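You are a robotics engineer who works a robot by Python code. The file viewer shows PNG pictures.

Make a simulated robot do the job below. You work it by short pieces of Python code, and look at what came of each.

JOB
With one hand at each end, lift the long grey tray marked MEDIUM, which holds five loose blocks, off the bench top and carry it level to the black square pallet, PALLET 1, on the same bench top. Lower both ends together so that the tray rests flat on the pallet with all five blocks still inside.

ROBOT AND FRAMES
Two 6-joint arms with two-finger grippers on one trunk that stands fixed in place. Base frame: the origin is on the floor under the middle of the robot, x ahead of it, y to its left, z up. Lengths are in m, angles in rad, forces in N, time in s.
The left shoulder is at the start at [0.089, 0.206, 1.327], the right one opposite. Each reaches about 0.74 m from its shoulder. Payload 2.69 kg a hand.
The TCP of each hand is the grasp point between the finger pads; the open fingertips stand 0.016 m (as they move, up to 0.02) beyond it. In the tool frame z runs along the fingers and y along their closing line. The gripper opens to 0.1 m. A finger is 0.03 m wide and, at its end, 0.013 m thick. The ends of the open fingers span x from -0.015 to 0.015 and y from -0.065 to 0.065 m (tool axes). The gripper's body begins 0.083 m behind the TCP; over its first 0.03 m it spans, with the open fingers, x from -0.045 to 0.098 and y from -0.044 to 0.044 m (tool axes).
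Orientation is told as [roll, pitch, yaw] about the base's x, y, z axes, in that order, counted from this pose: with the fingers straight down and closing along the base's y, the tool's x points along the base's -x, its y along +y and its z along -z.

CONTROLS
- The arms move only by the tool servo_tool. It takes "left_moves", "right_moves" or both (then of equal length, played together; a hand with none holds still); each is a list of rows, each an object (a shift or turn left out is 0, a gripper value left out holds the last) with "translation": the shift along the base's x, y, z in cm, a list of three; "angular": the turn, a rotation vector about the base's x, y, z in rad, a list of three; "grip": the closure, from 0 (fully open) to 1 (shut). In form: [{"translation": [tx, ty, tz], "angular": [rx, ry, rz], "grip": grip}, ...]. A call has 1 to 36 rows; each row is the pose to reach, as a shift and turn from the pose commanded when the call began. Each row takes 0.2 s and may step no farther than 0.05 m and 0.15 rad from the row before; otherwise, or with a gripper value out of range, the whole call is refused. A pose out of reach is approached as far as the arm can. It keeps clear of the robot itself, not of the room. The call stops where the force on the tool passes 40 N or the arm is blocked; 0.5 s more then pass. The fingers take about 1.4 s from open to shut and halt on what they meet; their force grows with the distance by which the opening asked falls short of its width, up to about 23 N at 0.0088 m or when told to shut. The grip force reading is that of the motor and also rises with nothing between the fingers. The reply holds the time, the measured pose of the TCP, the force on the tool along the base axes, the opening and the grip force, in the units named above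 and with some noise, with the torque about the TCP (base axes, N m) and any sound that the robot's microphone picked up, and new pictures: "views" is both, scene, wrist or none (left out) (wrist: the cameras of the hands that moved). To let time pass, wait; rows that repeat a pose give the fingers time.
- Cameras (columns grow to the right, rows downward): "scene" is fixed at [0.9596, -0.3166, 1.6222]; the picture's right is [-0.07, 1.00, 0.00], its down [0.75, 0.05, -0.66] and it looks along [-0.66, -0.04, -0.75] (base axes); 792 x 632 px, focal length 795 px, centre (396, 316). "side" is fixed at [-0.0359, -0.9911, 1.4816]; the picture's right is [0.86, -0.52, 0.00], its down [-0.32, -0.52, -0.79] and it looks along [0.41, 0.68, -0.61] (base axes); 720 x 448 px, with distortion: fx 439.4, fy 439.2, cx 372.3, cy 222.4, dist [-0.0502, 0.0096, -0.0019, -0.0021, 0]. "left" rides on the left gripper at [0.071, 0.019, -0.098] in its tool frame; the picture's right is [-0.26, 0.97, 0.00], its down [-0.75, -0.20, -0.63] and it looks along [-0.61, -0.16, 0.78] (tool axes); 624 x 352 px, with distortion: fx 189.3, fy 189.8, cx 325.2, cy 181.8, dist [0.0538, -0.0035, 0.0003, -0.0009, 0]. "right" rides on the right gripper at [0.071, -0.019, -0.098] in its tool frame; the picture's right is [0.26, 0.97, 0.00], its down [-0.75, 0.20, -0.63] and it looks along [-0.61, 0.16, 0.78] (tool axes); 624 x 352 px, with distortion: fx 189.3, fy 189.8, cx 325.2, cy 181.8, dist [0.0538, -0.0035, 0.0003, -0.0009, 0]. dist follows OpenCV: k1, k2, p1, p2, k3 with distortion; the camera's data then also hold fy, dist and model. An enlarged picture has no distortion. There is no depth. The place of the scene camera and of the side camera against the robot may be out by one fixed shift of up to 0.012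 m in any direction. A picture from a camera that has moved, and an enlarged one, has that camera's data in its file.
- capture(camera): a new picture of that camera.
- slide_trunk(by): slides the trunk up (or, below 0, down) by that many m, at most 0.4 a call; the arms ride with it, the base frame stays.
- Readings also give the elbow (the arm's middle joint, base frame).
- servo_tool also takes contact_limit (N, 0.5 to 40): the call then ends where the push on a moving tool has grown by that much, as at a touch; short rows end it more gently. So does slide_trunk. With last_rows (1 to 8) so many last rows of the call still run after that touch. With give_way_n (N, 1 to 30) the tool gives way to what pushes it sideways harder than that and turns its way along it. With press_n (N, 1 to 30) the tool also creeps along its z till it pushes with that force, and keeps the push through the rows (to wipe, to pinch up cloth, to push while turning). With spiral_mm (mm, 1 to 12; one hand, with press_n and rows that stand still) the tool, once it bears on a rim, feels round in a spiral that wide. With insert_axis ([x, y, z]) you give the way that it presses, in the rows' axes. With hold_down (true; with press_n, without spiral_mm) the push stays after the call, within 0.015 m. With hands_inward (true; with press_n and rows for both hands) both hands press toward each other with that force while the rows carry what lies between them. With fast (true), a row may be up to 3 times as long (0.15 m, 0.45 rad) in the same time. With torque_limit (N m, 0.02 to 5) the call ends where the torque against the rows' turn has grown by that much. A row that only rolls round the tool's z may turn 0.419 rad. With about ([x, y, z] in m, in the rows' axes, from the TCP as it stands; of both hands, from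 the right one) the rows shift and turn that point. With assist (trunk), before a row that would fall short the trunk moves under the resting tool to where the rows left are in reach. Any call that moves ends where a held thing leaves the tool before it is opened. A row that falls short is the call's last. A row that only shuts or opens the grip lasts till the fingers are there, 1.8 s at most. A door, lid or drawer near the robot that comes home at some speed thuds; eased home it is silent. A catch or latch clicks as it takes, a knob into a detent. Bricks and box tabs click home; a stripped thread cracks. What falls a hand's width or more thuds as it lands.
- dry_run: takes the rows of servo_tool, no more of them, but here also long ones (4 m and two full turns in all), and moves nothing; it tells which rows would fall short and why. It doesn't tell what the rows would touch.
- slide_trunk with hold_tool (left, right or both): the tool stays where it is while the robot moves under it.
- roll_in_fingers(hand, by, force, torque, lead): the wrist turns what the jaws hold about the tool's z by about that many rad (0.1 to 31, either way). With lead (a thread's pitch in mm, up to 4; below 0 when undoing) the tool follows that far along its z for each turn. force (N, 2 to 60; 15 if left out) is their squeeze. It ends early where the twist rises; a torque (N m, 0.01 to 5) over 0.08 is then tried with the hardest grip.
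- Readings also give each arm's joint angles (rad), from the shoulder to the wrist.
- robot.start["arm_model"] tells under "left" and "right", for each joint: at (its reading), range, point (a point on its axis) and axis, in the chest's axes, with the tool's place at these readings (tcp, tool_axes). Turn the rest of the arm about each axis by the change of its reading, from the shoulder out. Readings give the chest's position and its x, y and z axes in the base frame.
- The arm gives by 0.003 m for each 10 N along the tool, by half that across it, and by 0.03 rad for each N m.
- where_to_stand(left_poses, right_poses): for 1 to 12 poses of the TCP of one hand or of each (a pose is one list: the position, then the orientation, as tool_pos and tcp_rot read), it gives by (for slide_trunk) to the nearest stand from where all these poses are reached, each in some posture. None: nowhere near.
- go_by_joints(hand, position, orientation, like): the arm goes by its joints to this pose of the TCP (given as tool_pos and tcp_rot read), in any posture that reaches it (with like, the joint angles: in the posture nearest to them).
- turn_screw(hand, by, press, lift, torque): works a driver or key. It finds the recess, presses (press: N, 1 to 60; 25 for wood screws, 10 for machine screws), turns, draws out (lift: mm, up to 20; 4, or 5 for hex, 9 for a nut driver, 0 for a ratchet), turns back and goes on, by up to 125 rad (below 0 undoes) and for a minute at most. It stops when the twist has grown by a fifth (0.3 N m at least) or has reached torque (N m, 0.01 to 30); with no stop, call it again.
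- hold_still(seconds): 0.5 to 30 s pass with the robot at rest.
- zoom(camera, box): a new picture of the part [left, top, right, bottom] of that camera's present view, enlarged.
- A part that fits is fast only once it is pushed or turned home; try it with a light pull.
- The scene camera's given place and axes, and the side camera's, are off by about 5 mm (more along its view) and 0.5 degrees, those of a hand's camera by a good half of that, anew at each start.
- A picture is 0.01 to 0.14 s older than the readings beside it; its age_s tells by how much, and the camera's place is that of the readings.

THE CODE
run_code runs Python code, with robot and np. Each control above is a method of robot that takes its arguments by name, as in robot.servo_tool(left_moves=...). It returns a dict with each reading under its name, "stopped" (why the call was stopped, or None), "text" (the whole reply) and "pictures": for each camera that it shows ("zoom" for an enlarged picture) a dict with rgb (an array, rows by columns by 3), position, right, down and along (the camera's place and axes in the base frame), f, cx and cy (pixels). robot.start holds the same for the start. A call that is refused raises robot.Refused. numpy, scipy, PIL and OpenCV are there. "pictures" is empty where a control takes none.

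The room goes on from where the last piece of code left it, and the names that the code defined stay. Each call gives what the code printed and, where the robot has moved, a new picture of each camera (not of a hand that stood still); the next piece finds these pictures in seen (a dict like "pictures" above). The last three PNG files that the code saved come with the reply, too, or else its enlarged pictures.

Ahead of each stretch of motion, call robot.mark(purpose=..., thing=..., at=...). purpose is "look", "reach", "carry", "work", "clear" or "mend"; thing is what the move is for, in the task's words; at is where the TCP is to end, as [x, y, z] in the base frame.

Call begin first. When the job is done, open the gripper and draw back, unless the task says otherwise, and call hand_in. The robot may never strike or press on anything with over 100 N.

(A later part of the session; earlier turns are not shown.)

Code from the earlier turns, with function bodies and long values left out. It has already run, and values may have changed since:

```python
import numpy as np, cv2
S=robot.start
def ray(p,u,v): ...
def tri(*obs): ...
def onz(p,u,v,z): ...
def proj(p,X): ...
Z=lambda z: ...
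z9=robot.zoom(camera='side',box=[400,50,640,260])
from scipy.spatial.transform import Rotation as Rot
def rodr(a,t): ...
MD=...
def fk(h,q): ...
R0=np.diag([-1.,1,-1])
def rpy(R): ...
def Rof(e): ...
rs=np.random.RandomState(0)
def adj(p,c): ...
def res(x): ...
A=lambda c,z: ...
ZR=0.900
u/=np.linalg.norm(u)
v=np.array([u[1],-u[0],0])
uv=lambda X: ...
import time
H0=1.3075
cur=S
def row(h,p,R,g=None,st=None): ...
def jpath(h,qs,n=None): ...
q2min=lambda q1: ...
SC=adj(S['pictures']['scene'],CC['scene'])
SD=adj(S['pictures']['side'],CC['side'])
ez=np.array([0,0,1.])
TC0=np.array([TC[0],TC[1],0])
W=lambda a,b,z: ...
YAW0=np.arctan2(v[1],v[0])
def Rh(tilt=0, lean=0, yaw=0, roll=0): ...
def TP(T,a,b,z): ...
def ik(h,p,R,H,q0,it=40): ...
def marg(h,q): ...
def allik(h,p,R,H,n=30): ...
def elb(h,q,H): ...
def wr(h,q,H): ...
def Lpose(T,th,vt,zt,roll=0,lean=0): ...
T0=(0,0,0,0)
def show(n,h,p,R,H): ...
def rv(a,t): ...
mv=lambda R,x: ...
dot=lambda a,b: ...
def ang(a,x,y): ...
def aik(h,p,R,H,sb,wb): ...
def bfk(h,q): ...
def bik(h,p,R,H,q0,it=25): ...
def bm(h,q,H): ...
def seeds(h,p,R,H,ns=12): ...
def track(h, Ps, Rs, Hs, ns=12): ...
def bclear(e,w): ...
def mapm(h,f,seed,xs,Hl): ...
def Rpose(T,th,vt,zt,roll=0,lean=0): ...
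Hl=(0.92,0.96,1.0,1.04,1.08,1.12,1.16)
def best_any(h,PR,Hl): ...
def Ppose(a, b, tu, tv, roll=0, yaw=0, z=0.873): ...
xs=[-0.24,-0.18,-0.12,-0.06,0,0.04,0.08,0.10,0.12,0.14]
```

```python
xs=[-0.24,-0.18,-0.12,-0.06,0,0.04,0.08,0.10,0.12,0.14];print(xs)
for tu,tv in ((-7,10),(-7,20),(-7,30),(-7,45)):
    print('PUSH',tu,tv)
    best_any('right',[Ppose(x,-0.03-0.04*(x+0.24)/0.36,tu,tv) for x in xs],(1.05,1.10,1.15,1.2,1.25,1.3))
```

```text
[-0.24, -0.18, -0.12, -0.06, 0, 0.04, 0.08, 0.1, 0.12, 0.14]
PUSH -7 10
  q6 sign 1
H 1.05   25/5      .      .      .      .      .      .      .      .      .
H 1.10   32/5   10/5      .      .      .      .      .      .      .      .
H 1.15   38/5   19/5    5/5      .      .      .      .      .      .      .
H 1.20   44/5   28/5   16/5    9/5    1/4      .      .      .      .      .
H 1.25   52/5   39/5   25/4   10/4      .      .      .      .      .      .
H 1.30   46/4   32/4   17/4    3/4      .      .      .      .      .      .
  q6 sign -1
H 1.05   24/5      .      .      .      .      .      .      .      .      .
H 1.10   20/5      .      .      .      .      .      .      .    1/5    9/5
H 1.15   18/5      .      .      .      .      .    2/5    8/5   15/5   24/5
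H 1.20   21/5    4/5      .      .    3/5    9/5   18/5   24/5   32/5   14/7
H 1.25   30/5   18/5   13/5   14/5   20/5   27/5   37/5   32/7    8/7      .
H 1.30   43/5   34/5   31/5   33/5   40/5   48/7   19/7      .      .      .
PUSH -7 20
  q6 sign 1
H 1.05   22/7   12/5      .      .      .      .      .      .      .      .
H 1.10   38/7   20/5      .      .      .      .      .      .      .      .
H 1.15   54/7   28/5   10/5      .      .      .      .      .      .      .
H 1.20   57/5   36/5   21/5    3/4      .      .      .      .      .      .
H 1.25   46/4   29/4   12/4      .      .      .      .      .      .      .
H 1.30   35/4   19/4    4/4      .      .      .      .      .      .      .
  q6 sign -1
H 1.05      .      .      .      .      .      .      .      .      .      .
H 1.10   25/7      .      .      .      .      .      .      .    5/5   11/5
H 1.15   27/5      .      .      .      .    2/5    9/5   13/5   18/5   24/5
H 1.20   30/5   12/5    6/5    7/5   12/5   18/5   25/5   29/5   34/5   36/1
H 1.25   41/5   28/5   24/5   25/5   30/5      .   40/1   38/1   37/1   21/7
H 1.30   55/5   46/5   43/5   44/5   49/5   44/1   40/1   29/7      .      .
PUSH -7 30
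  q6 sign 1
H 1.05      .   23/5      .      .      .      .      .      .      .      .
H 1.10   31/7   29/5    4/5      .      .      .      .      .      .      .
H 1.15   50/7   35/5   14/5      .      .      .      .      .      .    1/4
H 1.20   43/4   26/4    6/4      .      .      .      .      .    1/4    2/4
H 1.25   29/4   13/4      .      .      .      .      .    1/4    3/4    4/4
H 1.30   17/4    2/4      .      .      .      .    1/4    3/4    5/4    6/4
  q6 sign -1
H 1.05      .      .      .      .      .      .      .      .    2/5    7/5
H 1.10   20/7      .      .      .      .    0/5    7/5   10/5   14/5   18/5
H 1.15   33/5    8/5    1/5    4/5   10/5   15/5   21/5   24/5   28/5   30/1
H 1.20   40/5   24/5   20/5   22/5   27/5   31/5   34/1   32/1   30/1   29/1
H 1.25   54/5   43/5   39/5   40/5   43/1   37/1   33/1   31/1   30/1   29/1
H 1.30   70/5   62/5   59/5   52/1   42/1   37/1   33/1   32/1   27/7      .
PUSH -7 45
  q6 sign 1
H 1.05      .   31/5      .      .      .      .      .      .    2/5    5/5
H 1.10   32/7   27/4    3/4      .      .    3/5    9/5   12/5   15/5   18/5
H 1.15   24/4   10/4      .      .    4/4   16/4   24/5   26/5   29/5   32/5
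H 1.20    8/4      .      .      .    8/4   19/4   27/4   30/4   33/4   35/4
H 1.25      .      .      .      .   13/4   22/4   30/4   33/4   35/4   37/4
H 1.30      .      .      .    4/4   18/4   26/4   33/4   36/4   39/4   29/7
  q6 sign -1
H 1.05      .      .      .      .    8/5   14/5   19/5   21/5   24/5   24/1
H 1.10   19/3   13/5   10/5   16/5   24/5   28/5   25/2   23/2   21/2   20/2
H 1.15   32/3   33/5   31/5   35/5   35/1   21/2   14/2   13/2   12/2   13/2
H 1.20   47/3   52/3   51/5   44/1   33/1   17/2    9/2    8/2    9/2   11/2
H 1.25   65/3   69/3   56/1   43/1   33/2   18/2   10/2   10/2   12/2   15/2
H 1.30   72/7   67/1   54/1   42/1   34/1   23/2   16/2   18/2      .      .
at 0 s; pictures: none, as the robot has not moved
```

```python
def bRh(tilt,lean,yaw,roll):
    n=len(tilt)
    return Rot.from_euler('ZYX',np.c_[YAW0+np.radians(yaw),-np.radians(tilt),np.radians(lean)]).as_matrix()@R0@rodr(ez,np.radians(roll))
def bTP(T,a,b,z):
    c,s=np.cos(np.radians(T[:,2])),np.sin(np.radians(T[:,2]))
    return TC0+(T[:,0]+a*c+b*s)[:,None]*u+(T[:,1]-a*s+b*c)[:,None]*v+(z+T[:,3])[:,None]*ez
def rect(T,a0,a1,b0,b1): return np.stack([bTP(T,a,b,0)[:,:2] for a,b in((a0,b0),(a1,b0),(a1,b1),(a0,b1))],1)
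def sep(Pa,Pb):
    o=-9
    for X,Y in((Pa,Pb),(Pb,Pa)):
        for i in range(4):
            n=X[:,i]-X[:,i-1];n=n/np.linalg.norm(n,axis=1)[:,None]
            o=np.maximum(o,dot(Y,n[:,None]).min(1)-dot(X,n[:,None]).max(1))
    return o
ZL=0.8965
vtL=lambda th:-0.073+(0.0145+(ZR-ZL)*np.sin(np.radians(th)))/np.cos(np.radians(th))
nm='thL leL thR leR ui vi yi uf vf yf H1 H2'.split()
def evalx(X,seedR,rollR,full=False):
    thL,leL,thR,leR,ui,vi,yi,uf,vf,yf,H1,H2=X.T;n=len(X);o=np.zeros(n)
    Ti=np.c_[ui,vi,yi,o];Tf=np.c_[uf,vf,yf,o+0.027];Tz=np.zeros((n,4));up=np.array([0,0,0,1.])
    fr=[(Tz,H1),(Ti*0.33+0.025*up,H1),(Ti*0.66+0.025*up,H1),(Ti+0.02*up,H1),(Ti,H1),(Ti,H2),(Ti+0.045*up,H2)]+[(Ti*(1-s)+Tf*s+(0.05-0.027*s)*up,H2) for s in(.25,.5,.75,1)]+[(Tf,H2)]
    ql=np.tile([1.3,-0.1,0,0.7,-2.6,1,0],(n,1));qr=np.tile(seedR,(n,1));out=[]
    for T,H in fr:
        R=bRh(thL,leL,T[:,2],180);ql,e=bik('left',bTP(T,0.1253,vtL(thL),ZL)-0.009*R[...,2],R,H,ql,20);ml=bm('left',ql,H)-(e>2e-4)[:,None]*(0.3+e[:,None]*10)
        R=bRh(thR,leR,T[:,2],rollR);qr,e=bik('right',bTP(T,-0.1253,0.052,0.894)-0.009*R[...,2],R,H,qr,20);mr=bm('right',qr,H)-(e>2e-4)[:,None]*(0.3+e[:,None]*10)
        for m in(ml,mr):m[:,[0,1,4,5,6]]-=0.05
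        out+=[ml.min(1),mr.min(1)]
        if full:print(T[0].round(3),'L',ql[0].round(2),ml[0].min().round(2),ml[0].argmin(),'R',qr[0].round(2),mr[0].min().round(2),mr[0].argmin())
    pal=rect(Tf,-0.116,0.124,-0.11,0.132);tr=rect(Ti,-0.1285,0.1285,-0.0785,0.0785);fg=rect(Ti,-0.155,-0.12,0.02,0.07)
    g=[(sep(pal,tr)-0.012),(sep(pal,fg)-0.003),0.07-dot(tr-TC0[:2],v[:2]).max(1),0.09-dot(pal-TC0[:2],v[:2]).max(1)]
    if full:print(np.array(g)[:,0])
    out=np.array(out)
    return -np.log(np.exp(-out*40).sum(0))/40+20*np.minimum(np.array(g),0).sum(0)
def cem(lo,hi,f,it=30,n=160):
    lo=np.array(lo,float);hi=np.array(hi,float);mu=np.full(len(lo),0.5);Cv=np.eye(len(lo))*0.09;best=(-9e9,None)
    for k in range(it):
        Y=np.clip(rs.multivariate_normal(mu,Cv,n),0,1);s=f(lo+Y*(hi-lo));o=np.argsort(-s)[:25]
        if s[o[0]]>best[0]:best=(s[o[0]],lo+Y[o[0]]*(hi-lo))
        D=Y[o]-mu;Cv=0.55*Cv+0.45*D.T@D/len(o);mu=Y[o].mean(0)
    return best
BEST={}
for name,seedR,rollR,thr in(('pos',[0.5,1.3,0,1.5,-1.9,1.7,-2.3],0,(5,40)),('neg',[0.1,0.9,0,2.2,0.1,-1.6,-1.9],180,(40,65))):
  for ymin in (0,-12):
    t=time.time()
    s,x=cem([45,-9,thr[0],0,0.15,-0.08,0,-0.1,-0.08,ymin,0.92,0.92],[66,0,thr[1],9,0.29,0,35,0.04,-0.03,2,1.12,1.15],lambda X:evalx(X,seedR,rollR))
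    BEST[name,ymin]=x;print(name,round(s,3),dict(zip(nm,x.round(3).tolist())),round(time.time()-t));evalx(x[None],seedR,rollR,True)
```

```text
pos 0.035 {'thL': 57.46, 'leL': -8.998, 'thR': 39.978, 'leR': 8.989, 'ui': 0.262, 'vi': -0.08, 'yi': 27.076, 'uf': -0.025, 'vf': -0.046, 'yf': 0.039, 'H1': 0.979, 'H2': 0.972} 7
[0. 0. 0. 0.] L [ 1.52 -0.21  0.    0.38 -2.45  0.83 -0.43] 0.1 2 R [ 0.57  1.37  0.    1.58 -2.17  1.54 -2.34] 0.41 5
[ 0.086 -0.026  8.935  0.025] L [ 1.32 -0.09  0.    0.9  -2.63  1.14 -0.2 ] 0.18 4 R [ 0.87  1.07  0.    1.5  -2.39  1.74 -2.53] 0.18 8
[ 0.173 -0.053 17.87   0.025] L [ 1.21  0.04  0.    1.11 -2.67  1.25 -0.1 ] 0.14 4 R [ 1.04  0.8   0.    1.34 -2.59  1.72 -2.69] 0.13 8
[ 0.262 -0.08  27.076  0.02 ] L [ 1.14  0.18  0.    1.21 -2.67  1.28 -0.02] 0.14 4 R [ 1.22  0.57  0.    1.01 -2.72  1.55 -2.86] 0.09 4
[ 0.262 -0.08  27.076  0.   ] L [ 1.09  0.17  0.    1.22 -2.68  1.25 -0.04] 0.13 4 R [ 1.18  0.56  0.    1.03 -2.73  1.53 -2.85] 0.09 4
[ 0.262 -0.08  27.076  0.   ] L [ 1.11  0.17  0.    1.21 -2.68  1.26 -0.04] 0.13 4 R [ 1.19  0.56  0.    1.03 -2.73  1.54 -2.85] 0.09 4
[ 0.262 -0.08  27.076  0.045] L [ 1.22  0.21  0.    1.18 -2.65  1.33 -0.  ] 0.16 4 R [ 1.31  0.58  0.    0.95 -2.72  1.59 -2.87] 0.08 6
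[ 0.19  -0.071 20.317  0.05 ] L [ 1.23  0.11  0.    1.21 -2.65  1.37 -0.03] 0.16 4 R [ 1.15  0.76  0.    1.3  -2.61  1.78 -2.72] 0.17 5
[ 0.119 -0.063 13.558  0.05 ] L [ 1.26 -0.01  0.    1.2  -2.67  1.37 -0.06] 0.14 4 R [ 1.    0.98  0.    1.52 -2.43  1.86 -2.56] 0.1 5
[ 0.047 -0.054  6.798  0.05 ] L [ 1.3  -0.12  0.    1.13 -2.67  1.34 -0.11] 0.14 4 R [ 0.83  1.25  0.    1.65 -2.2   1.81 -2.39] 0.15 5
[-0.025 -0.046  0.039  0.05 ] L [ 1.38 -0.23  0.    0.99 -2.66  1.25 -0.16] 0.13 1 R [ 0.51  1.66  0.    1.71 -1.88  1.52 -2.22] 0.25 7
[-0.025 -0.046  0.039  0.027] L [ 1.31 -0.25  0.    1.02 -2.69  1.23 -0.19] 0.09 2 R [ 0.42  1.68  0.    1.74 -1.89  1.44 -2.17] 0.23 7
[0.0001 0.0303 0.0216 0.0037]
pos 0.038 {'thL': 57.516, 'leL': -8.973, 'thR': 39.569, 'leR': 9.0, 'ui': 0.26, 'vi': -0.079, 'yi': 26.95, 'uf': -0.03, 'vf': -0.052, 'yf': -4.467, 'H1': 0.984, 'H2': 0.996} 7
[0. 0. 0. 0.] L [ 1.51 -0.22  0.    0.39 -2.45  0.83 -0.44] 0.1 2 R [ 0.56  1.37  0.    1.58 -2.17  1.54 -2.34] 0.42 5
[ 0.086 -0.026  8.893  0.025] L [ 1.31 -0.09  0.    0.9  -2.64  1.13 -0.2 ] 0.17 4 R [ 0.86  1.07  0.    1.5  -2.39  1.73 -2.53] 0.2 8
[ 0.172 -0.052 17.787  0.025] L [ 1.2   0.04  0.    1.11 -2.67  1.24 -0.1 ] 0.14 4 R [ 1.03  0.8   0.    1.34 -2.58  1.72 -2.69] 0.15 8
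[ 0.26  -0.079 26.95   0.02 ] L [ 1.13  0.17  0.    1.21 -2.68  1.28 -0.03] 0.14 4 R [ 1.21  0.57  0.    1.01 -2.72  1.55 -2.86] 0.09 4
[ 0.26  -0.079 26.95   0.   ] L [ 1.08  0.16  0.    1.22 -2.69  1.24 -0.05] 0.13 4 R [ 1.17  0.56  0.    1.03 -2.72  1.52 -2.85] 0.09 4
[ 0.26  -0.079 26.95   0.   ] L [ 1.06  0.15  0.    1.22 -2.69  1.22 -0.06] 0.12 4 R [ 1.14  0.55  0.    1.04 -2.73  1.51 -2.85] 0.09 4
[ 0.26  -0.079 26.95   0.045] L [ 1.16  0.19  0.    1.2  -2.67  1.3  -0.02] 0.15 4 R [ 1.25  0.58  0.    0.99 -2.72  1.57 -2.86] 0.09 6
[ 0.188 -0.072 19.096  0.05 ] L [ 1.18  0.09  0.    1.22 -2.65  1.33 -0.07] 0.16 4 R [ 1.08  0.75  0.    1.36 -2.61  1.78 -2.68] 0.18 5
[ 0.115 -0.066 11.241  0.05 ] L [ 1.2  -0.02  0.    1.19 -2.64  1.32 -0.13] 0.17 4 R [ 0.93  0.98  0.    1.6  -2.44  1.86 -2.48] 0.1 5
[ 0.043 -0.059  3.387  0.05 ] L [ 1.25 -0.13  0.    1.1  -2.63  1.28 -0.2 ] 0.19 4 R [ 0.75  1.27  0.    1.75 -2.2   1.81 -2.27] 0.15 5
[-0.03  -0.052 -4.467  0.05 ] L [ 1.34 -0.23  0.    0.92 -2.58  1.2  -0.29] 0.12 1 R [ 0.37  1.75  0.    1.82 -1.86  1.45 -2.03] 0.16 7
[-0.03  -0.052 -4.467  0.027] L [ 1.28 -0.25  0.    0.94 -2.6   1.17 -0.32] 0.1 2 R [ 0.3   1.74  0.    1.85 -1.89  1.39 -1.98] 0.17 7
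[0.0003 0.038  0.0208 0.0008]
neg 0.078 {'thL': 57.171, 'leL': -9.0, 'thR': 62.108, 'leR': 8.838, 'ui': 0.29, 'vi': -0.08, 'yi': 13.282, 'uf': 0.009, 'vf': -0.042, 'yf': 0.0, 'H1': 0.991, 'H2': 1.025} 7
[0. 0. 0. 0.] L [ 1.5  -0.22  0.    0.38 -2.45  0.82 -0.45] 0.09 2 R [ 0.29  0.93  0.    2.12  0.18 -1.56 -2.14] 0.12 8
[ 0.096 -0.026  4.383  0.025] L [ 1.38 -0.05  0.    0.66 -2.46  1.03 -0.39] 0.3 1 R [ 0.64  0.51  0.    1.99 -0.09 -1.71 -2.48] 0.16 8
[ 0.191 -0.053  8.766  0.025] L [ 1.33  0.12  0.    0.67 -2.36  1.06 -0.47] 0.4 7 R [ 0.81  0.22  0.    1.75 -0.32 -1.6  -2.6 ] 0.36 6
[ 0.29  -0.08  13.282  0.02 ] L [ 1.36  0.27  0.    0.46 -2.2   1.   -0.66] 0.26 3 R [ 0.97  0.03  0.    1.4  -0.45 -1.4  -2.54] 0.38 1
[ 0.29  -0.08  13.282  0.   ] L [ 1.32  0.26  0.    0.46 -2.2   0.97 -0.68] 0.26 7 R [ 0.93  0.01  0.    1.4  -0.47 -1.35 -2.53] 0.36 1
[ 0.29  -0.08  13.282  0.   ] L [ 1.27  0.24  0.    0.44 -2.17  0.91 -0.74] 0.24 3 R [ 0.86 -0.01  0.    1.37 -0.51 -1.26 -2.5 ] 0.34 1
[ 0.29  -0.08  13.282  0.045] L [ 1.34  0.27  0.    0.46 -2.2   0.98 -0.67] 0.26 3 R [ 0.95  0.02  0.    1.4  -0.46 -1.38 -2.54] 0.37 1
[ 0.22  -0.07   9.962  0.05 ] L [ 1.27  0.17  0.    0.73 -2.33  1.09 -0.48] 0.44 7 R [ 0.83  0.11  0.    1.69 -0.4  -1.55 -2.6 ] 0.35 6
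[ 0.15  -0.061  6.641  0.05 ] L [ 1.24  0.05  0.    0.88 -2.44  1.14 -0.39] 0.37 4 R [ 0.71  0.26  0.    1.93 -0.31 -1.69 -2.6 ] 0.27 5
[ 0.08  -0.052  3.321  0.05 ] L [ 1.24 -0.07  0.    0.94 -2.54  1.17 -0.33] 0.27 4 R [ 0.57  0.48  0.    2.13 -0.14 -1.8  -2.49] 0.16 5
[ 0.009 -0.042  0.     0.05 ] L [ 1.27 -0.2   0.    0.93 -2.62  1.15 -0.29] 0.15 1 R [ 0.34  0.85  0.    2.3   0.13 -1.78 -2.18] 0.18 5
[ 0.009 -0.042  0.     0.027] L [ 1.21 -0.22  0.    0.94 -2.64  1.12 -0.33] 0.13 1 R [ 0.29  0.78  0.    2.28  0.06 -1.72 -2.21] 0.24 3
[0.0014 0.0073 0.0437 0.0001]
neg 0.076 {'thL': 57.805, 'leL': -8.952, 'thR': 61.943, 'leR': 8.178, 'ui': 0.29, 'vi': -0.073, 'yi': 18.286, 'uf': -0.002, 'vf': -0.077, 'yf': -11.847, 'H1': 0.995, 'H2': 1.102} 8
[0. 0. 0. 0.] L [ 1.48 -0.22  0.    0.4  -2.46  0.81 -0.45] 0.09 2 R [ 0.3   0.9   0.    2.12  0.16 -1.57 -2.16] 0.12 8
[ 0.096 -0.024  6.034  0.025] L [ 1.34 -0.06  0.    0.73 -2.52  1.04 -0.34] 0.29 1 R [ 0.63  0.53  0.    1.97 -0.06 -1.68 -2.48] 0.14 8
[ 0.191 -0.048 12.069  0.025] L [ 1.28  0.1   0.    0.8  -2.46  1.08 -0.35] 0.35 4 R [ 0.81  0.25  0.    1.73 -0.24 -1.56 -2.61] 0.33 8
[ 0.29  -0.073 18.286  0.02 ] L [ 1.26  0.25  0.    0.7  -2.36  1.03 -0.43] 0.42 7 R [ 0.98  0.08  0.    1.37 -0.34 -1.34 -2.59] 0.36 6
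[ 0.29  -0.073 18.286  0.   ] L [ 1.23  0.24  0.    0.7  -2.36  0.99 -0.46] 0.42 7 R [ 0.94  0.07  0.    1.36 -0.36 -1.29 -2.58] 0.37 6
[ 0.29  -0.073 18.286  0.   ] L [ 1.09  0.16  0.    0.53 -2.24  0.75 -0.71] 0.27 7 R [ 0.76  0.01  0.    1.21 -0.48 -0.98 -2.46] 0.36 1
[ 0.29  -0.073 18.286  0.045] L [ 1.13  0.2   0.    0.64 -2.32  0.87 -0.57] 0.36 7 R [ 0.82  0.03  0.    1.29 -0.42 -1.12 -2.52] 0.38 1
[ 0.217 -0.074 10.752  0.05 ] L [ 1.09  0.12  0.    0.79 -2.36  0.97 -0.56] 0.46 7 R [ 0.65  0.04  0.    1.65 -0.47 -1.33 -2.56] 0.39 6
[ 0.144 -0.075  3.219  0.05 ] L [ 1.07  0.02  0.    0.86 -2.38  1.03 -0.59] 0.37 1 R [ 0.51  0.08  0.    1.92 -0.52 -1.49 -2.57] 0.38 6
[ 0.071 -0.076 -4.314  0.05 ] L [ 1.09 -0.09  0.    0.85 -2.39  1.06 -0.64] 0.26 1 R [ 0.37  0.16  0.    2.15 -0.54 -1.64 -2.54] 0.32 5
[ -0.002  -0.077 -11.847   0.05 ] L [ 1.13 -0.2   0.    0.77 -2.39  1.04 -0.71] 0.15 1 R [ 0.23  0.3   0.    2.33 -0.51 -1.77 -2.44] 0.18 3
[ -0.002  -0.077 -11.847   0.027] L [ 1.1  -0.21  0.    0.73 -2.38  1.   -0.77] 0.14 1 R [ 0.16  0.26  0.    2.29 -0.54 -1.66 -2.41] 0.22 3
[0.0003 0.0358 0.0286 0.0124]
at 0 s; pictures: none, as the robot has not moved
```

```python
def evalx2(X):
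    n=len(X);o=np.zeros(n);Tf=np.c_[X[:,7:10],o]
    pal=rect(Tf,-0.116,0.124,-0.11,0.132);dev=rect(np.zeros((n,4)),0.085,0.285,0.081,0.31)
    return evalx(X,[0.5,1.3,0,1.5,-1.9,1.7,0.8],180)+20*np.minimum(sep(pal,dev)-0.014,0)
for vmin,lmax,ymin in ((-0.08,9,0),(-0.07,9,0),(-0.07,9,-6),(-0.07,12,0),(-0.06,12,-3)):
    s,x=cem([50,-lmax,20,3,0.2,vmin,10,-0.07,-0.08,ymin,0.94,0.94],[64,-4,50,lmax,0.29,-0.04,40,0.02,-0.04,1,1.05,1.1],evalx2,it=35)
    BEST[vmin,lmax,ymin]=x;print(round(s,3),dict(zip(nm,x.round(3).tolist())))
evalx(BEST[-0.07,9,-6][None],[0.5,1.3,0,1.5,-1.9,1.7,0.8],180,True)
```

```text
0.038 {'thL': 57.91, 'leL': -9.0, 'thR': 41.427, 'leR': 8.994, 'ui': 0.266, 'vi': -0.06, 'yi': 28.063, 'uf': -0.02, 'vf': -0.064, 'yf': 0.532, 'H1': 0.978, 'H2': 0.962}
0.039 {'thL': 57.695, 'leL': -8.997, 'thR': 41.045, 'leR': 9.0, 'ui': 0.266, 'vi': -0.06, 'yi': 27.892, 'uf': -0.02, 'vf': -0.065, 'yf': 0.0, 'H1': 0.979, 'H2': 0.97}
0.039 {'thL': 57.809, 'leL': -8.994, 'thR': 40.423, 'leR': 9.0, 'ui': 0.267, 'vi': -0.06, 'yi': 27.983, 'uf': -0.019, 'vf': -0.067, 'yf': -0.654, 'H1': 0.974, 'H2': 0.976}
0.093 {'thL': 60.496, 'leL': -12.0, 'thR': 40.105, 'leR': 12.0, 'ui': 0.29, 'vi': -0.063, 'yi': 30.952, 'uf': 0.003, 'vf': -0.066, 'yf': 0.031, 'H1': 0.981, 'H2': 0.988}
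0.089 {'thL': 60.904, 'leL': -11.987, 'thR': 38.018, 'leR': 12.0, 'ui': 0.28, 'vi': -0.06, 'yi': 28.228, 'uf': -0.007, 'vf': -0.074, 'yf': -3.0, 'H1': 0.978, 'H2': 1.008}
[0. 0. 0. 0.] L [ 1.53 -0.21  0.    0.39 -2.45  0.84 -0.43] 0.1 2 R [ 0.58  1.38  0.    1.59 -2.16  1.55  0.8 ] 0.41 5
[ 0.088 -0.02   9.234  0.025] L [ 1.36 -0.08  0.    0.84 -2.62  1.11 -0.2 ] 0.19 4 R [ 0.89  1.06  0.    1.47 -2.4   1.72  0.58] 0.16 8
[ 0.176 -0.039 18.469  0.025] L [ 1.26  0.04  0.    1.02 -2.67  1.2  -0.1 ] 0.14 4 R [ 1.08  0.79  0.    1.25 -2.6   1.67  0.4 ] 0.15 8
[ 0.267 -0.06  27.983  0.02 ] L [ 1.2   0.16  0.    1.08 -2.69  1.22 -0.03] 0.12 4 R [ 1.3   0.57  0.    0.81 -2.72  1.44  0.2 ] 0.1 4
[ 0.267 -0.06  27.983  0.   ] L [ 1.16  0.15  0.    1.09 -2.7   1.18 -0.04] 0.11 4 R [ 1.25  0.56  0.    0.84 -2.72  1.42  0.21] 0.1 4
[ 0.267 -0.06  27.983  0.   ] L [ 1.15  0.15  0.    1.09 -2.7   1.18 -0.04] 0.11 4 R [ 1.25  0.56  0.    0.84 -2.72  1.41  0.21] 0.1 4
[ 0.267 -0.06  27.983  0.045] L [ 1.26  0.18  0.    1.06 -2.68  1.25 -0.01] 0.13 4 R [ 1.37  0.58  0.    0.76 -2.72  1.46  0.19] 0.09 4
[ 0.195 -0.061 20.824  0.05 ] L [ 1.25  0.1   0.    1.15 -2.66  1.32 -0.04] 0.15 4 R [ 1.16  0.75  0.    1.24 -2.62  1.73  0.38] 0.19 4
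[ 0.124 -0.063 13.664  0.05 ] L [ 1.24 -0.    0.    1.2  -2.66  1.35 -0.07] 0.15 4 R [ 1.    0.96  0.    1.53 -2.45  1.85  0.58] 0.1 5
[ 0.052 -0.065  6.505  0.05 ] L [ 1.26 -0.11  0.    1.2  -2.66  1.36 -0.12] 0.15 4 R [ 0.82  1.24  0.    1.71 -2.21  1.84  0.8 ] 0.12 5
[-0.019 -0.067 -0.654  0.05 ] L [ 1.29 -0.22  0.    1.14 -2.66  1.34 -0.17] 0.13 1 R [ 0.48  1.71  0.    1.82 -1.86  1.52  1.04] 0.19 7
[-0.019 -0.067 -0.654  0.027] L [ 1.22 -0.25  0.    1.16 -2.69  1.32 -0.2 ] 0.1 1 R [ 0.38  1.73  0.    1.85 -1.87  1.43  1.09] 0.17 7
[0.0002 0.0331 0.0001 0.0233]
at 0 s; pictures: none, as the robot has not moved
```

```python
G=dict(thL=58,leL=-9,thR=40,leR=9)
Ti=np.array([0.268,-0.06,28,0]);Tf=np.array([-0.019,-0.065,0,0.027]);Tz=np.zeros(4);up=np.array([0,0,0,1.]);HW=0.975
def poses(T,back=0):
    RL=Rh(G['thL'],G['leL'],T[2],180);RR=Rh(G['thR'],G['leR'],T[2],180)
    return {'left':(TP(T,0.1253,vtL(G['thL']),ZL)-(0.009+back)*RL[:,2],RL),'right':(TP(T,-0.1253,0.052,0.893)-(0.009+back)*RR[:,2],RR)}
pre=poses(Tz+0.035*up,0.015)
SEED={'left':[1.5,-0.2,0,0.5,-2.45,0.85,-0.4],'right':[0.6,1.4,0,1.6,-2.2,1.6,0.8]}
qpre={h:ik(h,*pre[h],HW,SEED[h])[0] for h in pre};print(qpre)
dz=(H0-HW)*ez
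rows={h:[] for h in pre}
for h in pre:
    qs=np.array([MD[h]['at']+(qpre[h]-MD[h]['at'])*s for s in np.linspace(0,1,11)[1:]])
    print(h,bm(h,qs,H0).min(1).round(2),bm(h,qs,H0).argmin(1))
    for q in qs:
        p,R,_,_=fk(h,q);rows[h].append(row(h,p+H0*ez,R))
    print([uv(fk(h,q)[0]+H0*ez).round(2) for q in qs])
seq=[Tz,Tz+[0,-0.004,0,0.025],Ti*.33+.025*up,Ti*.66+.025*up,Ti+.025*up,Ti,Ti+0.045*up]+[Ti*(1-s)+Tf*s+(0.048-0.027*s)*up for s in(.25,.5,.75,1)]+[Tf,Tf-0.008*up]
for T in seq:
    for h,(p,R) in poses(T).items():rows[h].append(row(h,p+dz,R))
for h,(p,R) in poses(Tf+0.02*up,0.03).items():rows[h].append(row(h,p+dz,R))
print(robot.dry_run(left_moves=rows['left'],right_moves=rows['right'])['text'])
```

```text
{'left': array([ 1.527 , -0.174 ,  0.    ,  0.5707, -2.4981,  0.9969, -0.3164]), 'right': array([ 0.6935,  1.4166,  0.    ,  1.5686, -2.121 ,  1.6627,  0.7739])}
left [0.08 0.11 0.14 0.16 0.17 0.17 0.18 0.19 0.19 0.2 ] [4 4 4 2 2 2 2 2 2 2]
[array([ 0.15, -0.2 ,  1.19]), array([ 0.15, -0.18,  1.19]), array([ 0.15, -0.16,  1.19]), array([ 0.14, -0.14,  1.2 ]), array([ 0.14, -0.13,  1.21]), array([ 0.13, -0.11,  1.22]), array([ 0.13, -0.1 ,  1.23]), array([ 0.13, -0.08,  1.25]), array([ 0.13, -0.07,  1.26]), array([ 0.13, -0.06,  1.28])]
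right [0.13 0.18 0.22 0.26 0.3  0.35 0.37 0.36 0.35 0.34] [7 7 7 7 7 7 5 5 5 5]
[array([-0.17, -0.17,  1.14]), array([-0.16, -0.14,  1.15]), array([-0.15, -0.12,  1.17]), array([-0.15, -0.09,  1.18]), array([-0.14, -0.06,  1.2 ]), array([-0.14, -0.04,  1.21]), array([-0.13, -0.02,  1.23]), array([-0.13,  0.  ,  1.25]), array([-0.13,  0.02,  1.26]), array([-0.13,  0.04,  1.28])]
right hand would fall short: row 9 (row 9: joint 5 at its end (1 is at the shoulder); short by 0.017 m and 3.77 rad; another posture of the arm reaches the last pose; with assist the robot looks for a place from which the rows are in reach)
at 0 s; pictures: scene, side
```

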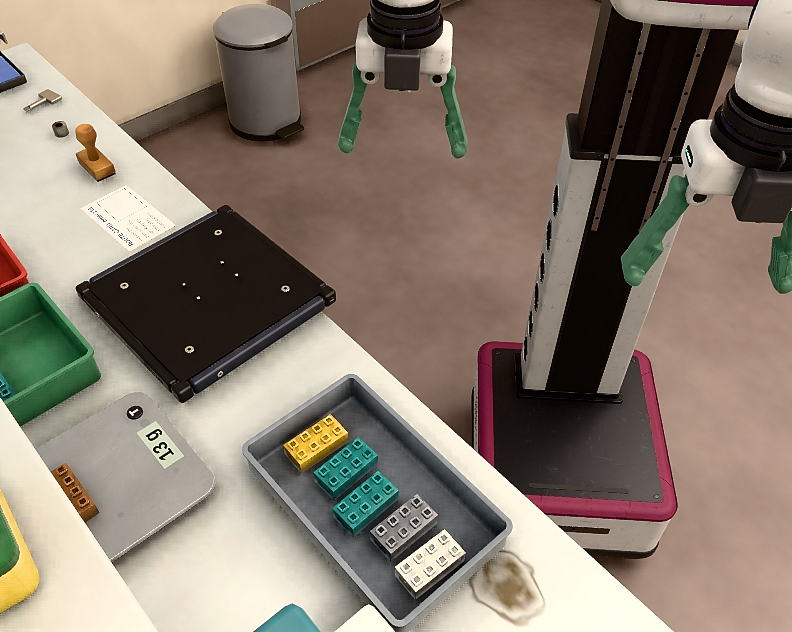

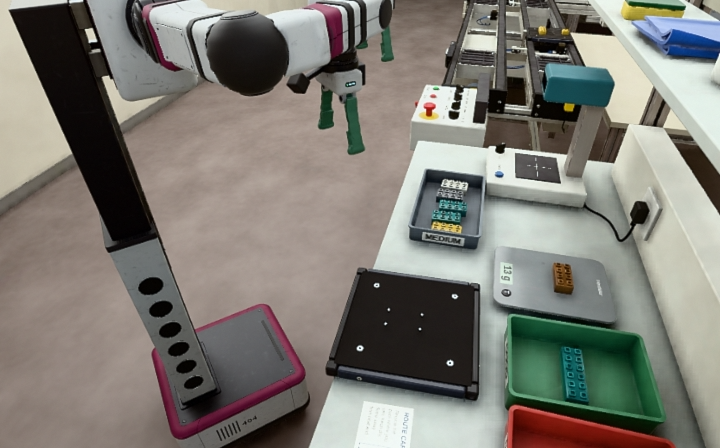

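```python
def unwrap(L):
    pr=np.zeros(3)
    for d in L:
        r=np.array(d['angular']);n=np.linalg.norm(r)
        if n>1e-6:
            r2=r/n*(n-2*np.pi)
            if np.linalg.norm(r2-pr)<np.linalg.norm(r-pr):r=r2
        d['angular']=[float(a) for a in r];pr=r
    return L
print(robot.dry_run(left_moves=unwrap(rows['left']),right_moves=unwrap(rows['right']))['text'])
o,d1=ray(SD,598,8);_,d2=ray(SD,715,152);n=np.cross(d1,d2)
for px in((2,402),(148,628)):
    o2,d=ray(SC,*px);print('shelf edge',uv(o2+d*((o-o2)@n)/(d@n)))
```

```text
every row is in reach
shelf edge [0.0137 0.2477 1.2928]
shelf edge [0.1618 0.2501 1.2912]
at 0 s; pictures: scene, side
```

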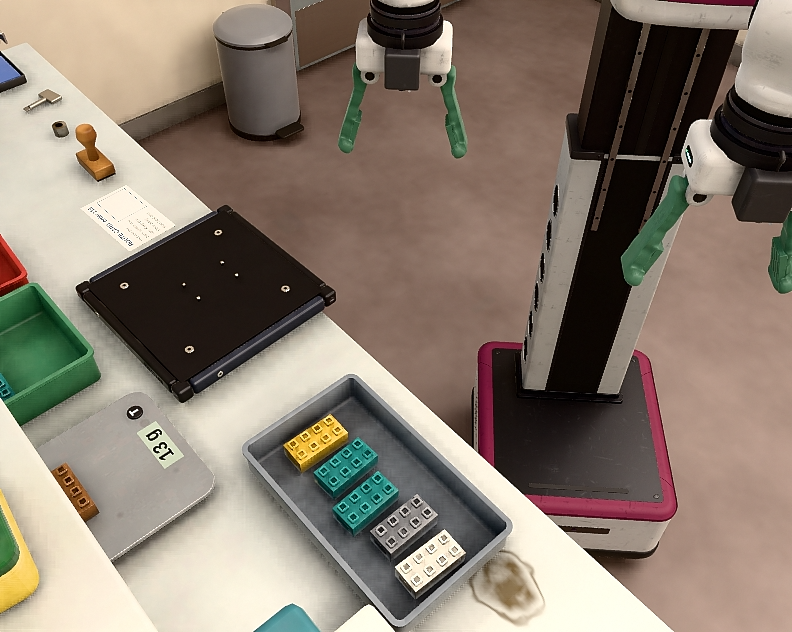

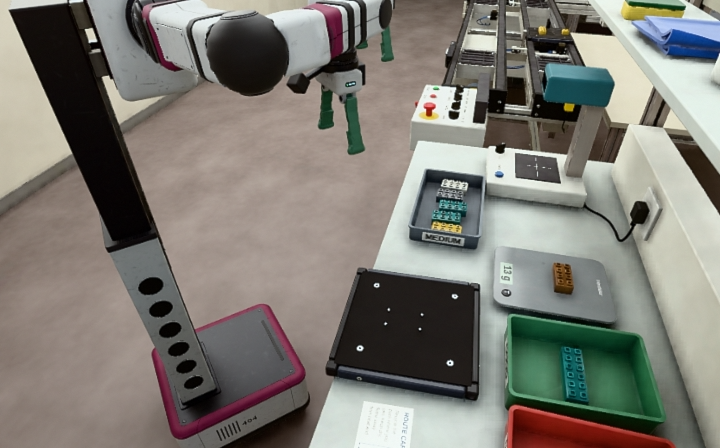

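```python
def det(h,q):
    pp,RR,pts,axs=bfk(h,np.atleast_2d(q));return np.linalg.det(np.concatenate([np.cross(axs,pp[:,None]-pts),axs],2))
def trk(h,PR,H,ns=60):
    ix,Q,M=track(h,np.array([[a for a,b in PR]]),np.array([[b for a,b in PR]]),np.full((1,len(PR)),H),ns)
    for q,m in zip(Q,M):print('   H',H,'m',m.min().round(2),m.argmin(),q[0].round(2),q[-1].round(2),'det',det(h,q[[0,-1]]).round(3))
    return Q
ss=np.linspace(0,1,12)
print('tray det',det('right',qpre['right']))
for ro in (0,180):
    print('pull roll',ro)
    for H in (1.15,1.18,1.21):trk('right',[Ppose(-0.512+0.36*s,-0.026-0.03*s,10*s,0,ro) for s in ss],H)
for ro in (0,180):
  for tv in (20,30):
    print('push roll',ro,'tv',tv)
    for H in (1.2,1.25):trk('right',[Ppose(0.135-0.367*s,-0.056+0.025*s,-7,tv,ro) for s in ss],H)
```

```text
tray det [0.0129]
pull roll 0
   H 1.15 m 0.13 7 [-0.41  1.59  0.    1.04  1.82 -1.26  1.66] [ 0.2   1.07  0.    1.9   1.23 -1.75  2.73] det [-0.007 -0.012]
   H 1.15 m 0.15 7 [-0.21  1.48  0.    0.43 -1.43  1.41 -2.01] [ 0.26  1.15  0.    1.41 -1.88  1.63 -0.85] det [0.007 0.018]
   H 1.18 m 0.22 7 [-0.31  1.48  0.    1.    1.67 -1.28  1.66] [ 0.18  0.98  0.    1.85  1.13 -1.74  2.67] det [-0.008 -0.013]
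   H 1.18 m 0.14 7 [-0.12  1.41  0.    0.36 -1.52  1.38 -2.06] [ 0.23  1.09  0.    1.38 -1.93  1.59 -0.89] det [0.007 0.02 ]
   H 1.21 m 0.21 7 [-0.21  1.37  0.    0.93  1.54 -1.3   1.62] [ 0.17  0.89  0.    1.79  1.03 -1.72  2.6 ] det [-0.008 -0.015]
   H 1.21 m 0.02 3 [ 0.01  1.33  0.    0.22 -1.63  1.34 -2.14] [ 0.21  1.03  0.    1.33 -1.99  1.54 -0.93] det [0.005 0.021]
pull roll 180
   H 1.15 m 0.13 7 [-0.41  1.59  0.    1.05  1.82 -1.26 -1.48] [ 0.2   1.07  0.    1.9   1.23 -1.75 -0.41] det [-0.007 -0.012]
   H 1.15 m 0.15 7 [-0.21  1.48  0.    0.43 -1.42  1.41  1.13] [ 0.26  1.15  0.    1.41 -1.88  1.63  2.29] det [0.007 0.018]
   H 1.18 m 0.22 7 [-0.31  1.48  0.    1.01  1.67 -1.28 -1.48] [ 0.18  0.98  0.    1.85  1.13 -1.74 -0.47] det [-0.008 -0.013]
   H 1.18 m 0.22 7 [-0.31  1.48  0.    1.    1.67 -1.28 -1.48] [ 0.18  0.98  0.    1.85  1.13 -1.74 -0.47] det [-0.008 -0.013]
   H 1.18 m 0.15 7 [-0.12  1.41  0.    0.36 -1.52  1.38  1.09] [ 0.23  1.09  0.    1.38 -1.93  1.59  2.25] det [0.007 0.02 ]
   H 1.21 m 0.21 7 [-0.21  1.37  0.    0.93  1.54 -1.3  -1.52] [ 0.17  0.89  0.    1.79  1.03 -1.72 -0.54] det [-0.008 -0.015]
   H 1.21 m 0.02 3 [ 0.    1.33  0.    0.22 -1.63  1.34  1.  ] [ 0.21  1.03  0.    1.33 -1.99  1.54  2.21] det [0.005 0.021]
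push roll 0 tv 20
   H 1.2 m 0.07 5 [ 1.01 -0.    0.    0.67 -0.23 -1.55  2.58] [-0.    0.87  0.    1.95  0.53 -1.73  2.55] det [-0.018 -0.012]
   H 1.25 m 0.06 7 [ 1.08 -0.01  0.    0.32 -0.23 -1.27  2.67] [-0.01  0.72  0.    1.81  0.38 -1.62  2.44] det [-0.006 -0.016]
push roll 0 tv 30
   H 1.2 m 0.21 5 [ 0.89 -0.07  0.    0.82 -0.45 -1.5   2.6 ] [-0.09  0.77  0.    2.02  0.29 -1.63  2.53] det [-0.022 -0.012]
   H 1.25 m 0.29 6 [ 0.9  -0.08  0.    0.58 -0.47 -1.3   2.71] [-0.09  0.63  0.    1.87  0.16 -1.49  2.45] det [-0.016 -0.016]
push roll 180 tv 20
   H 1.2 m 0.07 5 [ 1.01 -0.    0.    0.67 -0.23 -1.55 -0.56] [-0.    0.87  0.    1.95  0.53 -1.73 -0.59] det [-0.018 -0.012]
   H 1.25 m 0.06 7 [ 1.08 -0.01  0.    0.32 -0.23 -1.27 -0.47] [-0.01  0.72  0.    1.81  0.38 -1.62 -0.7 ] det [-0.006 -0.016]
push roll 180 tv 30
   H 1.2 m 0.21 5 [ 0.89 -0.07  0.    0.82 -0.45 -1.5  -0.54] [-0.09  0.77  0.    2.02  0.29 -1.63 -0.61] det [-0.022 -0.012]
   H 1.25 m 0.33 1 [ 0.9  -0.08  0.    0.58 -0.47 -1.3  -0.43] [-0.09  0.63  0.    1.87  0.16 -1.49 -0.69] det [-0.016 -0.016]
at 0 s; pictures: none, as the robot has not moved
```

```python
def ease(n,a=0.2):
    t=(np.arange(n)+0.5)/n;w=np.minimum(1,np.minimum(t,1-t)/a);return np.cumsum(w)/w.sum()
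CMD={h:(np.array(S[h+'_tool_pos']),Rof(S[h+'_tcp_rot'])) for h in MD}
def mkrows(h,PR,g=None):
    p0,Rc=CMD[h];L=[]
    for i,(p,R) in enumerate(PR):
        d={'translation':[float(a) for a in (p-p0)*100],'angular':[float(a) for a in Rot.from_matrix(R@Rc.T).as_rotvec()]}
        gi=g[i] if isinstance(g,(list,np.ndarray)) else g
        if gi is not None:d['grip']=float(gi)
        L.append(d)
    return unwrap(L)
def steps(L):
    a=np.array([[0]*6]+[d['translation']+d['angular'] for d in L]);Rr=Rot.from_rotvec(a[:,3:])
    return np.linalg.norm(np.diff(a[:,:3],axis=0),axis=1).max().round(2),np.linalg.norm(np.diff(a[:,3:],axis=0),axis=1).max().round(3),(Rr[1:]*Rr[:-1].inv()).magnitude().max().round(3)
def meas(h): return np.array(cur[h+'_tool_pos']),Rof(cur[h+'_tcp_rot'])
def report(r):
    global cur
    cur={**cur,**r};print(r['text'])
    for h in MD:print(h,'uvz',uv(meas(h)[0]),'err',(meas(h)[0]-CMD[h][0]),Rot.from_matrix(meas(h)[1]@CMD[h][1].T).as_rotvec())
def go(PRs,g={},dry=False,**kw):
    mvs={h+'_moves':mkrows(h,PR,g.get(h)) for h,PR in PRs.items()}
    t=robot.dry_run(**mvs)['text'];print([steps(L) for L in mvs.values()],t)
    if dry or 'every row is in reach' not in t:return None
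    r=robot.servo_tool(**mvs,**kw)
    for h,PR in PRs.items():CMD[h]=PR[-1] if not r['stopped'] else (np.array(r[h+'_tool_pos']),Rof(r[h+'_tcp_rot']))
    report(r);return r
def jline(h,q0,q1,H,ss,P0,P1):
    # joint-space line, with the model's small error blended out at both ends
    a,b=fk(h,q0),fk(h,q1);e0,e1=P0[0]-a[0]-H*ez,P1[0]-b[0]-H*ez
    r0,r1=Rot.from_matrix(P0[1]@a[1].T).as_rotvec(),Rot.from_matrix(P1[1]@b[1].T).as_rotvec();out=[]
    for s in ss:
        p,R,_,_=fk(h,q0+(q1-q0)*s);out.append((p+H*ez+e0*(1-s)+e1*s,Rot.from_rotvec(r0*(1-s)+r1*s).as_matrix()@Rot.from_matrix(R).as_matrix()))
    return out
ss=ease(28,0.1)
PRs={h:jline(h,MD[h]['at'],qpre[h],H0,ss,CMD[h],(pre[h][0]+dz,pre[h][1])) for h in MD}
gg=list(0.65*ss)
robot.mark(purpose='reach',thing='both ends of the grey tray marked MEDIUM',at=[float(a) for a in poses(Tz)['right'][0]])
r=go(PRs,{'left':gg,'right':gg})
```

```text
[(np.float64(0.78), np.float64(0.108), np.float64(0.104)), (np.float64(1.28), np.float64(0.175), np.float64(0.156))] every row is in reach
Traceback (most recent call last):
  File "code30", line 39, in <module>
    r=go(PRs,{'left':gg,'right':gg})
  File "code30", line 25, in go
    r=robot.servo_tool(**mvs,**kw)
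Refused: row 4 steps farther than a row can; nothing moved
at 0 s; pictures: scene, side
```

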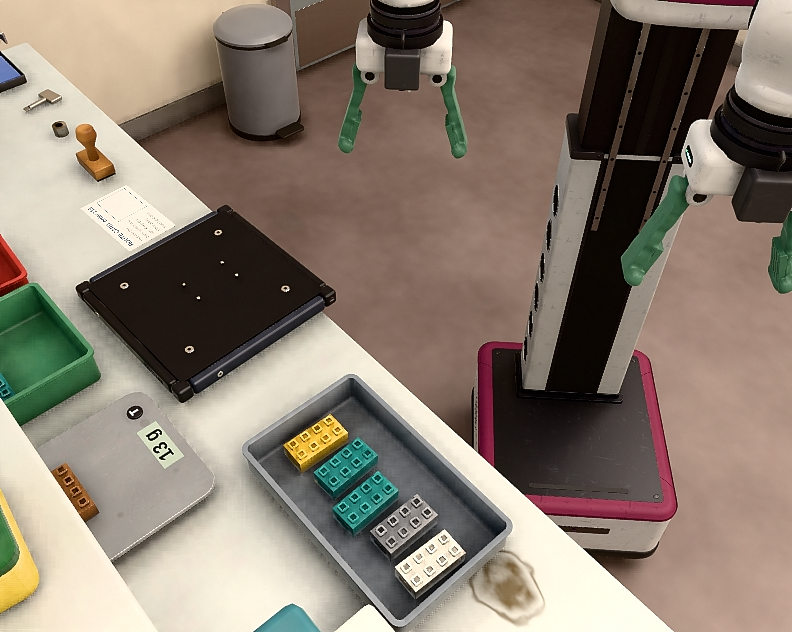

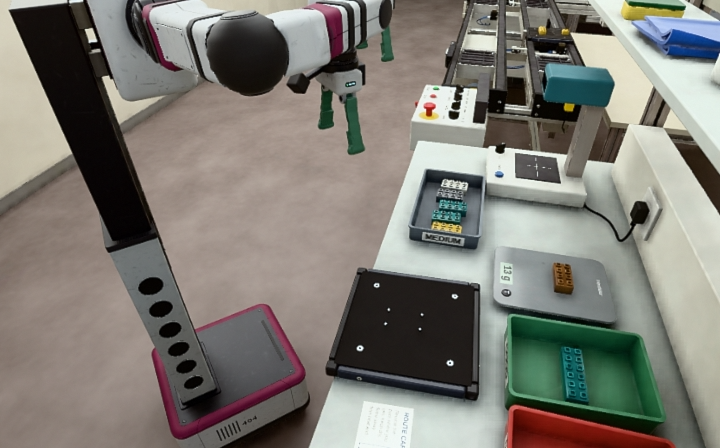

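```python
ss=ease(33,0.07)
PRs={h:jline(h,MD[h]['at'],qpre[h],H0,ss,CMD[h],(pre[h][0]+dz,pre[h][1])) for h in MD}
gg=list(0.65*np.clip(ss,0,1))
r=go(PRs,{'left':gg,'right':gg})
```

```text
[(np.float64(0.64), np.float64(0.09), np.float64(0.085)), (np.float64(1.06), np.float64(0.148), np.float64(0.128))] every row is in reach
time: 7.3
left_tool_pos: [0.6034, -0.2293, 1.2756]
left_tcp_rot: [0.148, 1.013, 2.356]
left_ft_force: [-0.4, 0.1, 0.3]
left_moment: [0.0, -0.02, 0.0]
left_finger_gap: 0.0354
left_gripper_force: 0.1
left_joint angles: [1.525, -0.176, 0.0, 0.574, -2.505, 0.997, -0.316]
left_elbow: [0.3477, 0.0754, 1.3004]
right_tool_pos: [0.4917, -0.4785, 1.2789]
right_tcp_rot: [-0.162, 0.703, 2.362]
right_ft_force: [0.3, -0.1, 0.3]
right_moment: [0.03, -0.03, -0.02]
right_finger_gap: 0.0354
right_gripper_force: 0.1
right_joint angles: [0.693, 1.415, 0.0, 1.576, -2.124, 1.662, 0.78]
right_elbow: [0.1842, -0.4817, 1.3132]
left joints allow a turn about the tool's z of: [2.618, -3.316]
right joints allow a turn about the tool's z of: [2.094, -3.665]
trunk travel left (down, up): [-0.865, 0.075]
chest position: [-0.0, -0.0, 1.3075]
chest axes: [[1.0, 0.0, -0.0002], [0.0, 1.0, 0.0003], [0.0002, -0.0003, 1.0]]
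left uvz [ 0.1275 -0.0587  1.2756] err [-0.0001 -0.0022 -0.001 ] [ 0.0029 -0.0039 -0.0003]
right uvz [-0.1285  0.0366  1.2789] err [0.0003 0.0005 0.0002] [-0.0007 -0.0061  0.0012]
at 7 s; pictures: scene, right, left, side
```

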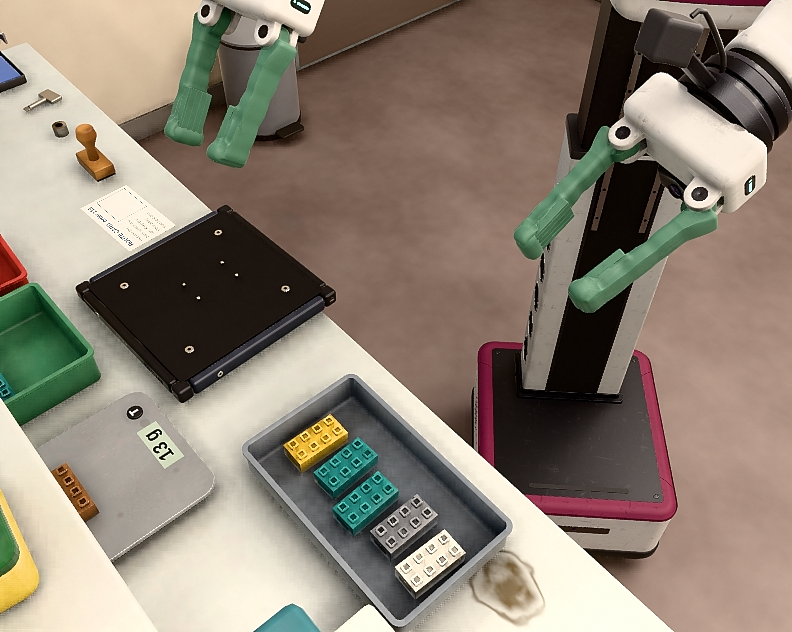

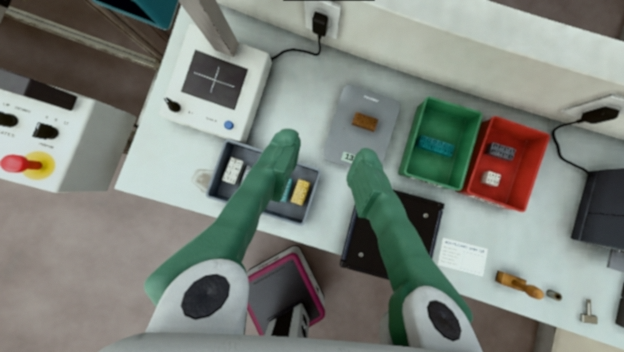

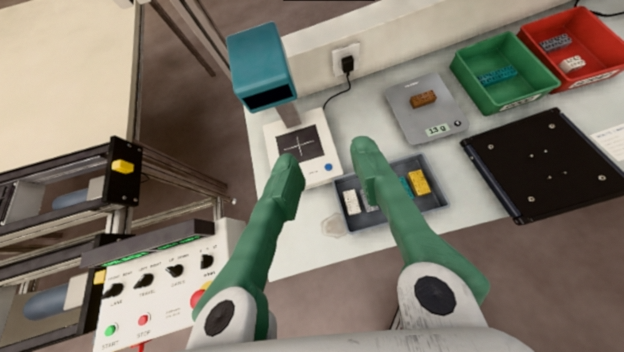

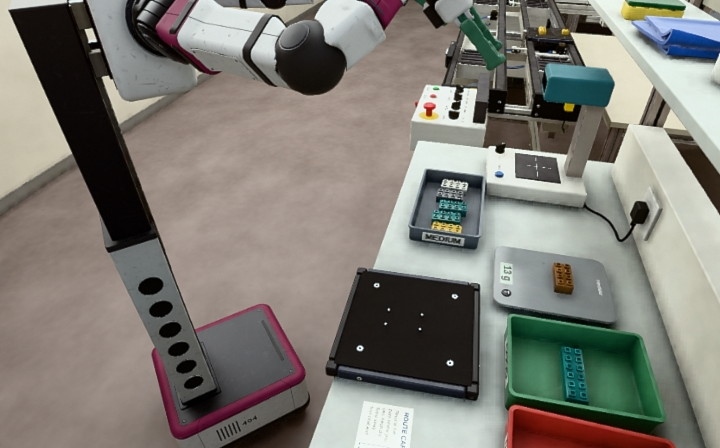

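```python
SEEN1=dict(seen)
zm=robot.zoom(camera='scene',box=[490,100,750,325])
zn=robot.zoom(camera='right',box=[0,60,160,215])
zo=robot.zoom(camera='left',box=[70,200,270,352])
```

```text
at 7 s; pictures: 126_zoom.png, 127_zoom.png, 128_zoom.png
```

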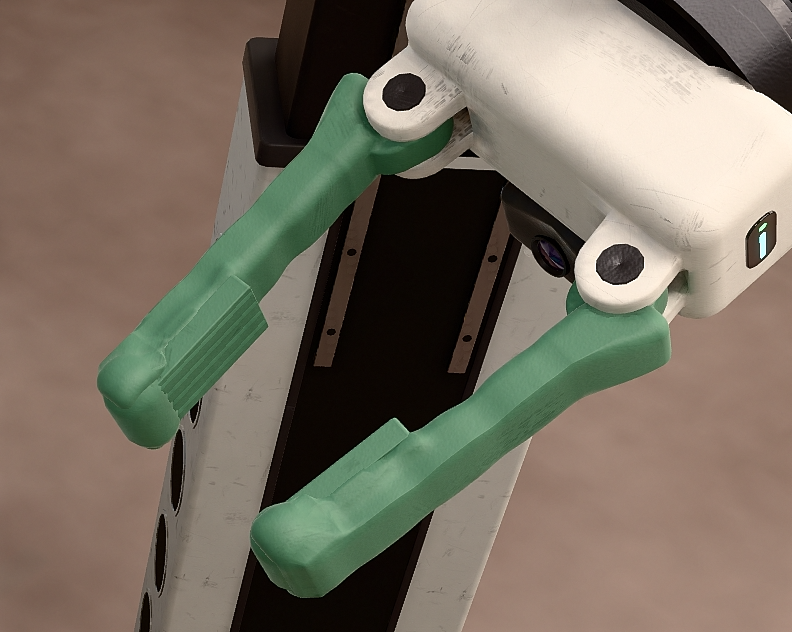

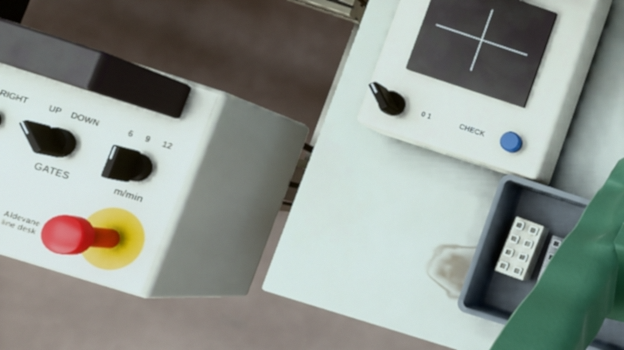

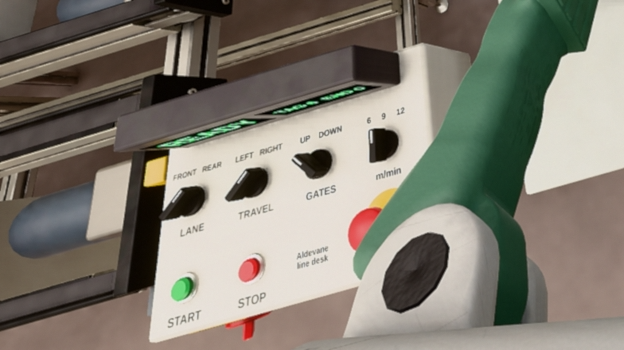

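```python
for n,a,b in [('box front',(146,296),(124,156)),('box back',(226,93),(281,168)),('estop',(60,235),(163,123)),('bench corner',(262,290),(139,198)),('blue',(511,141),(310,267))]:
    X,e=tri((Z(zn),*a),(A('side',z9),*b));print(n,uv(X),np.round(e,4))
for T in (Tz,Ti*0.5+0.025*up,Ti,Tf):
    for h in MD:
        q,e=ik(h,*poses(T)[h],HW,SEED[h]);pp,RR,pts,axs=bfk(h,q[None]);wc=pts[:,3]+axs[:,3]*dot(pts[:,4]-pts[:,3],axs[:,3])[:,None]
        print(T,h,'elbow',uv(pts[0,2]+HW*ez),'fore',uv(wc[0]+HW*ez),'wrist',uv(pts[0,4]+HW*ez))
print([uv(TP(Ti,a,b,0.9)) for a in(-.1285,.1285) for b in(-.0785,.0785)])
```

```text
box front [ 0.4821 -0.1691  0.865 ] [0.0026 0.0026]
box back [0.4553 0.073  0.8842] [0.0034 0.0034]
estop [ 0.5436 -0.1198  0.9004] [0.001 0.001]
bench corner [ 0.3822 -0.1298  0.8464] [0.0012 0.0012]
blue [0.1342 0.1141 0.9061] [0.0031 0.0031]
[0. 0. 0. 0.] left elbow [ 0.1556 -0.4548  0.9646] fore [ 0.2099 -0.225   0.9841] wrist [ 0.1588 -0.2193  1.0085]
[0. 0. 0. 0.] right elbow [-0.3514 -0.1845  0.9571] fore [-0.1981 -0.0487  1.0763] wrist [-0.1588 -0.0839  1.0549]
[ 0.134 -0.03  14.     0.025] left elbow [ 0.2153 -0.4896  0.9148] fore [ 0.2897 -0.2917  1.0217] wrist [ 0.2351 -0.2812  1.0335]
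[ 0.134 -0.03  14.     0.025] right elbow [-0.2082 -0.1577  0.9308] fore [-0.0825 -0.0363  1.0909] wrist [-0.0404 -0.073   1.0799]
[ 0.268 -0.06  28.     0.   ] left elbow [ 0.2578 -0.5308  0.887 ] fore [ 0.3577 -0.3491  1.0016] wrist [ 0.3053 -0.3282  1.0085]
[ 0.268 -0.06  28.     0.   ] right elbow [-0.0908 -0.1843  0.9528] fore [ 0.0466 -0.0209  1.0556] wrist [ 0.0884 -0.0595  1.0549]
[-0.019 -0.065  0.     0.027] left elbow [ 0.1554 -0.4736  0.8872] fore [ 0.195  -0.2826  1.0217] wrist [ 0.1399 -0.2843  1.0355]
[-0.019 -0.065  0.     0.027] right elbow [-0.3988 -0.2184  1.0295] fore [-0.2053 -0.1081  1.1105] wrist [-0.1778 -0.1489  1.0819]
[array([ 0.1177, -0.069 ,  0.9   ]), array([0.1914, 0.0696, 0.9   ]), array([ 0.3446, -0.1896,  0.9   ]), array([ 0.4183, -0.051 ,  0.9   ])]
at 7 s; pictures: none, as the robot has not moved
```

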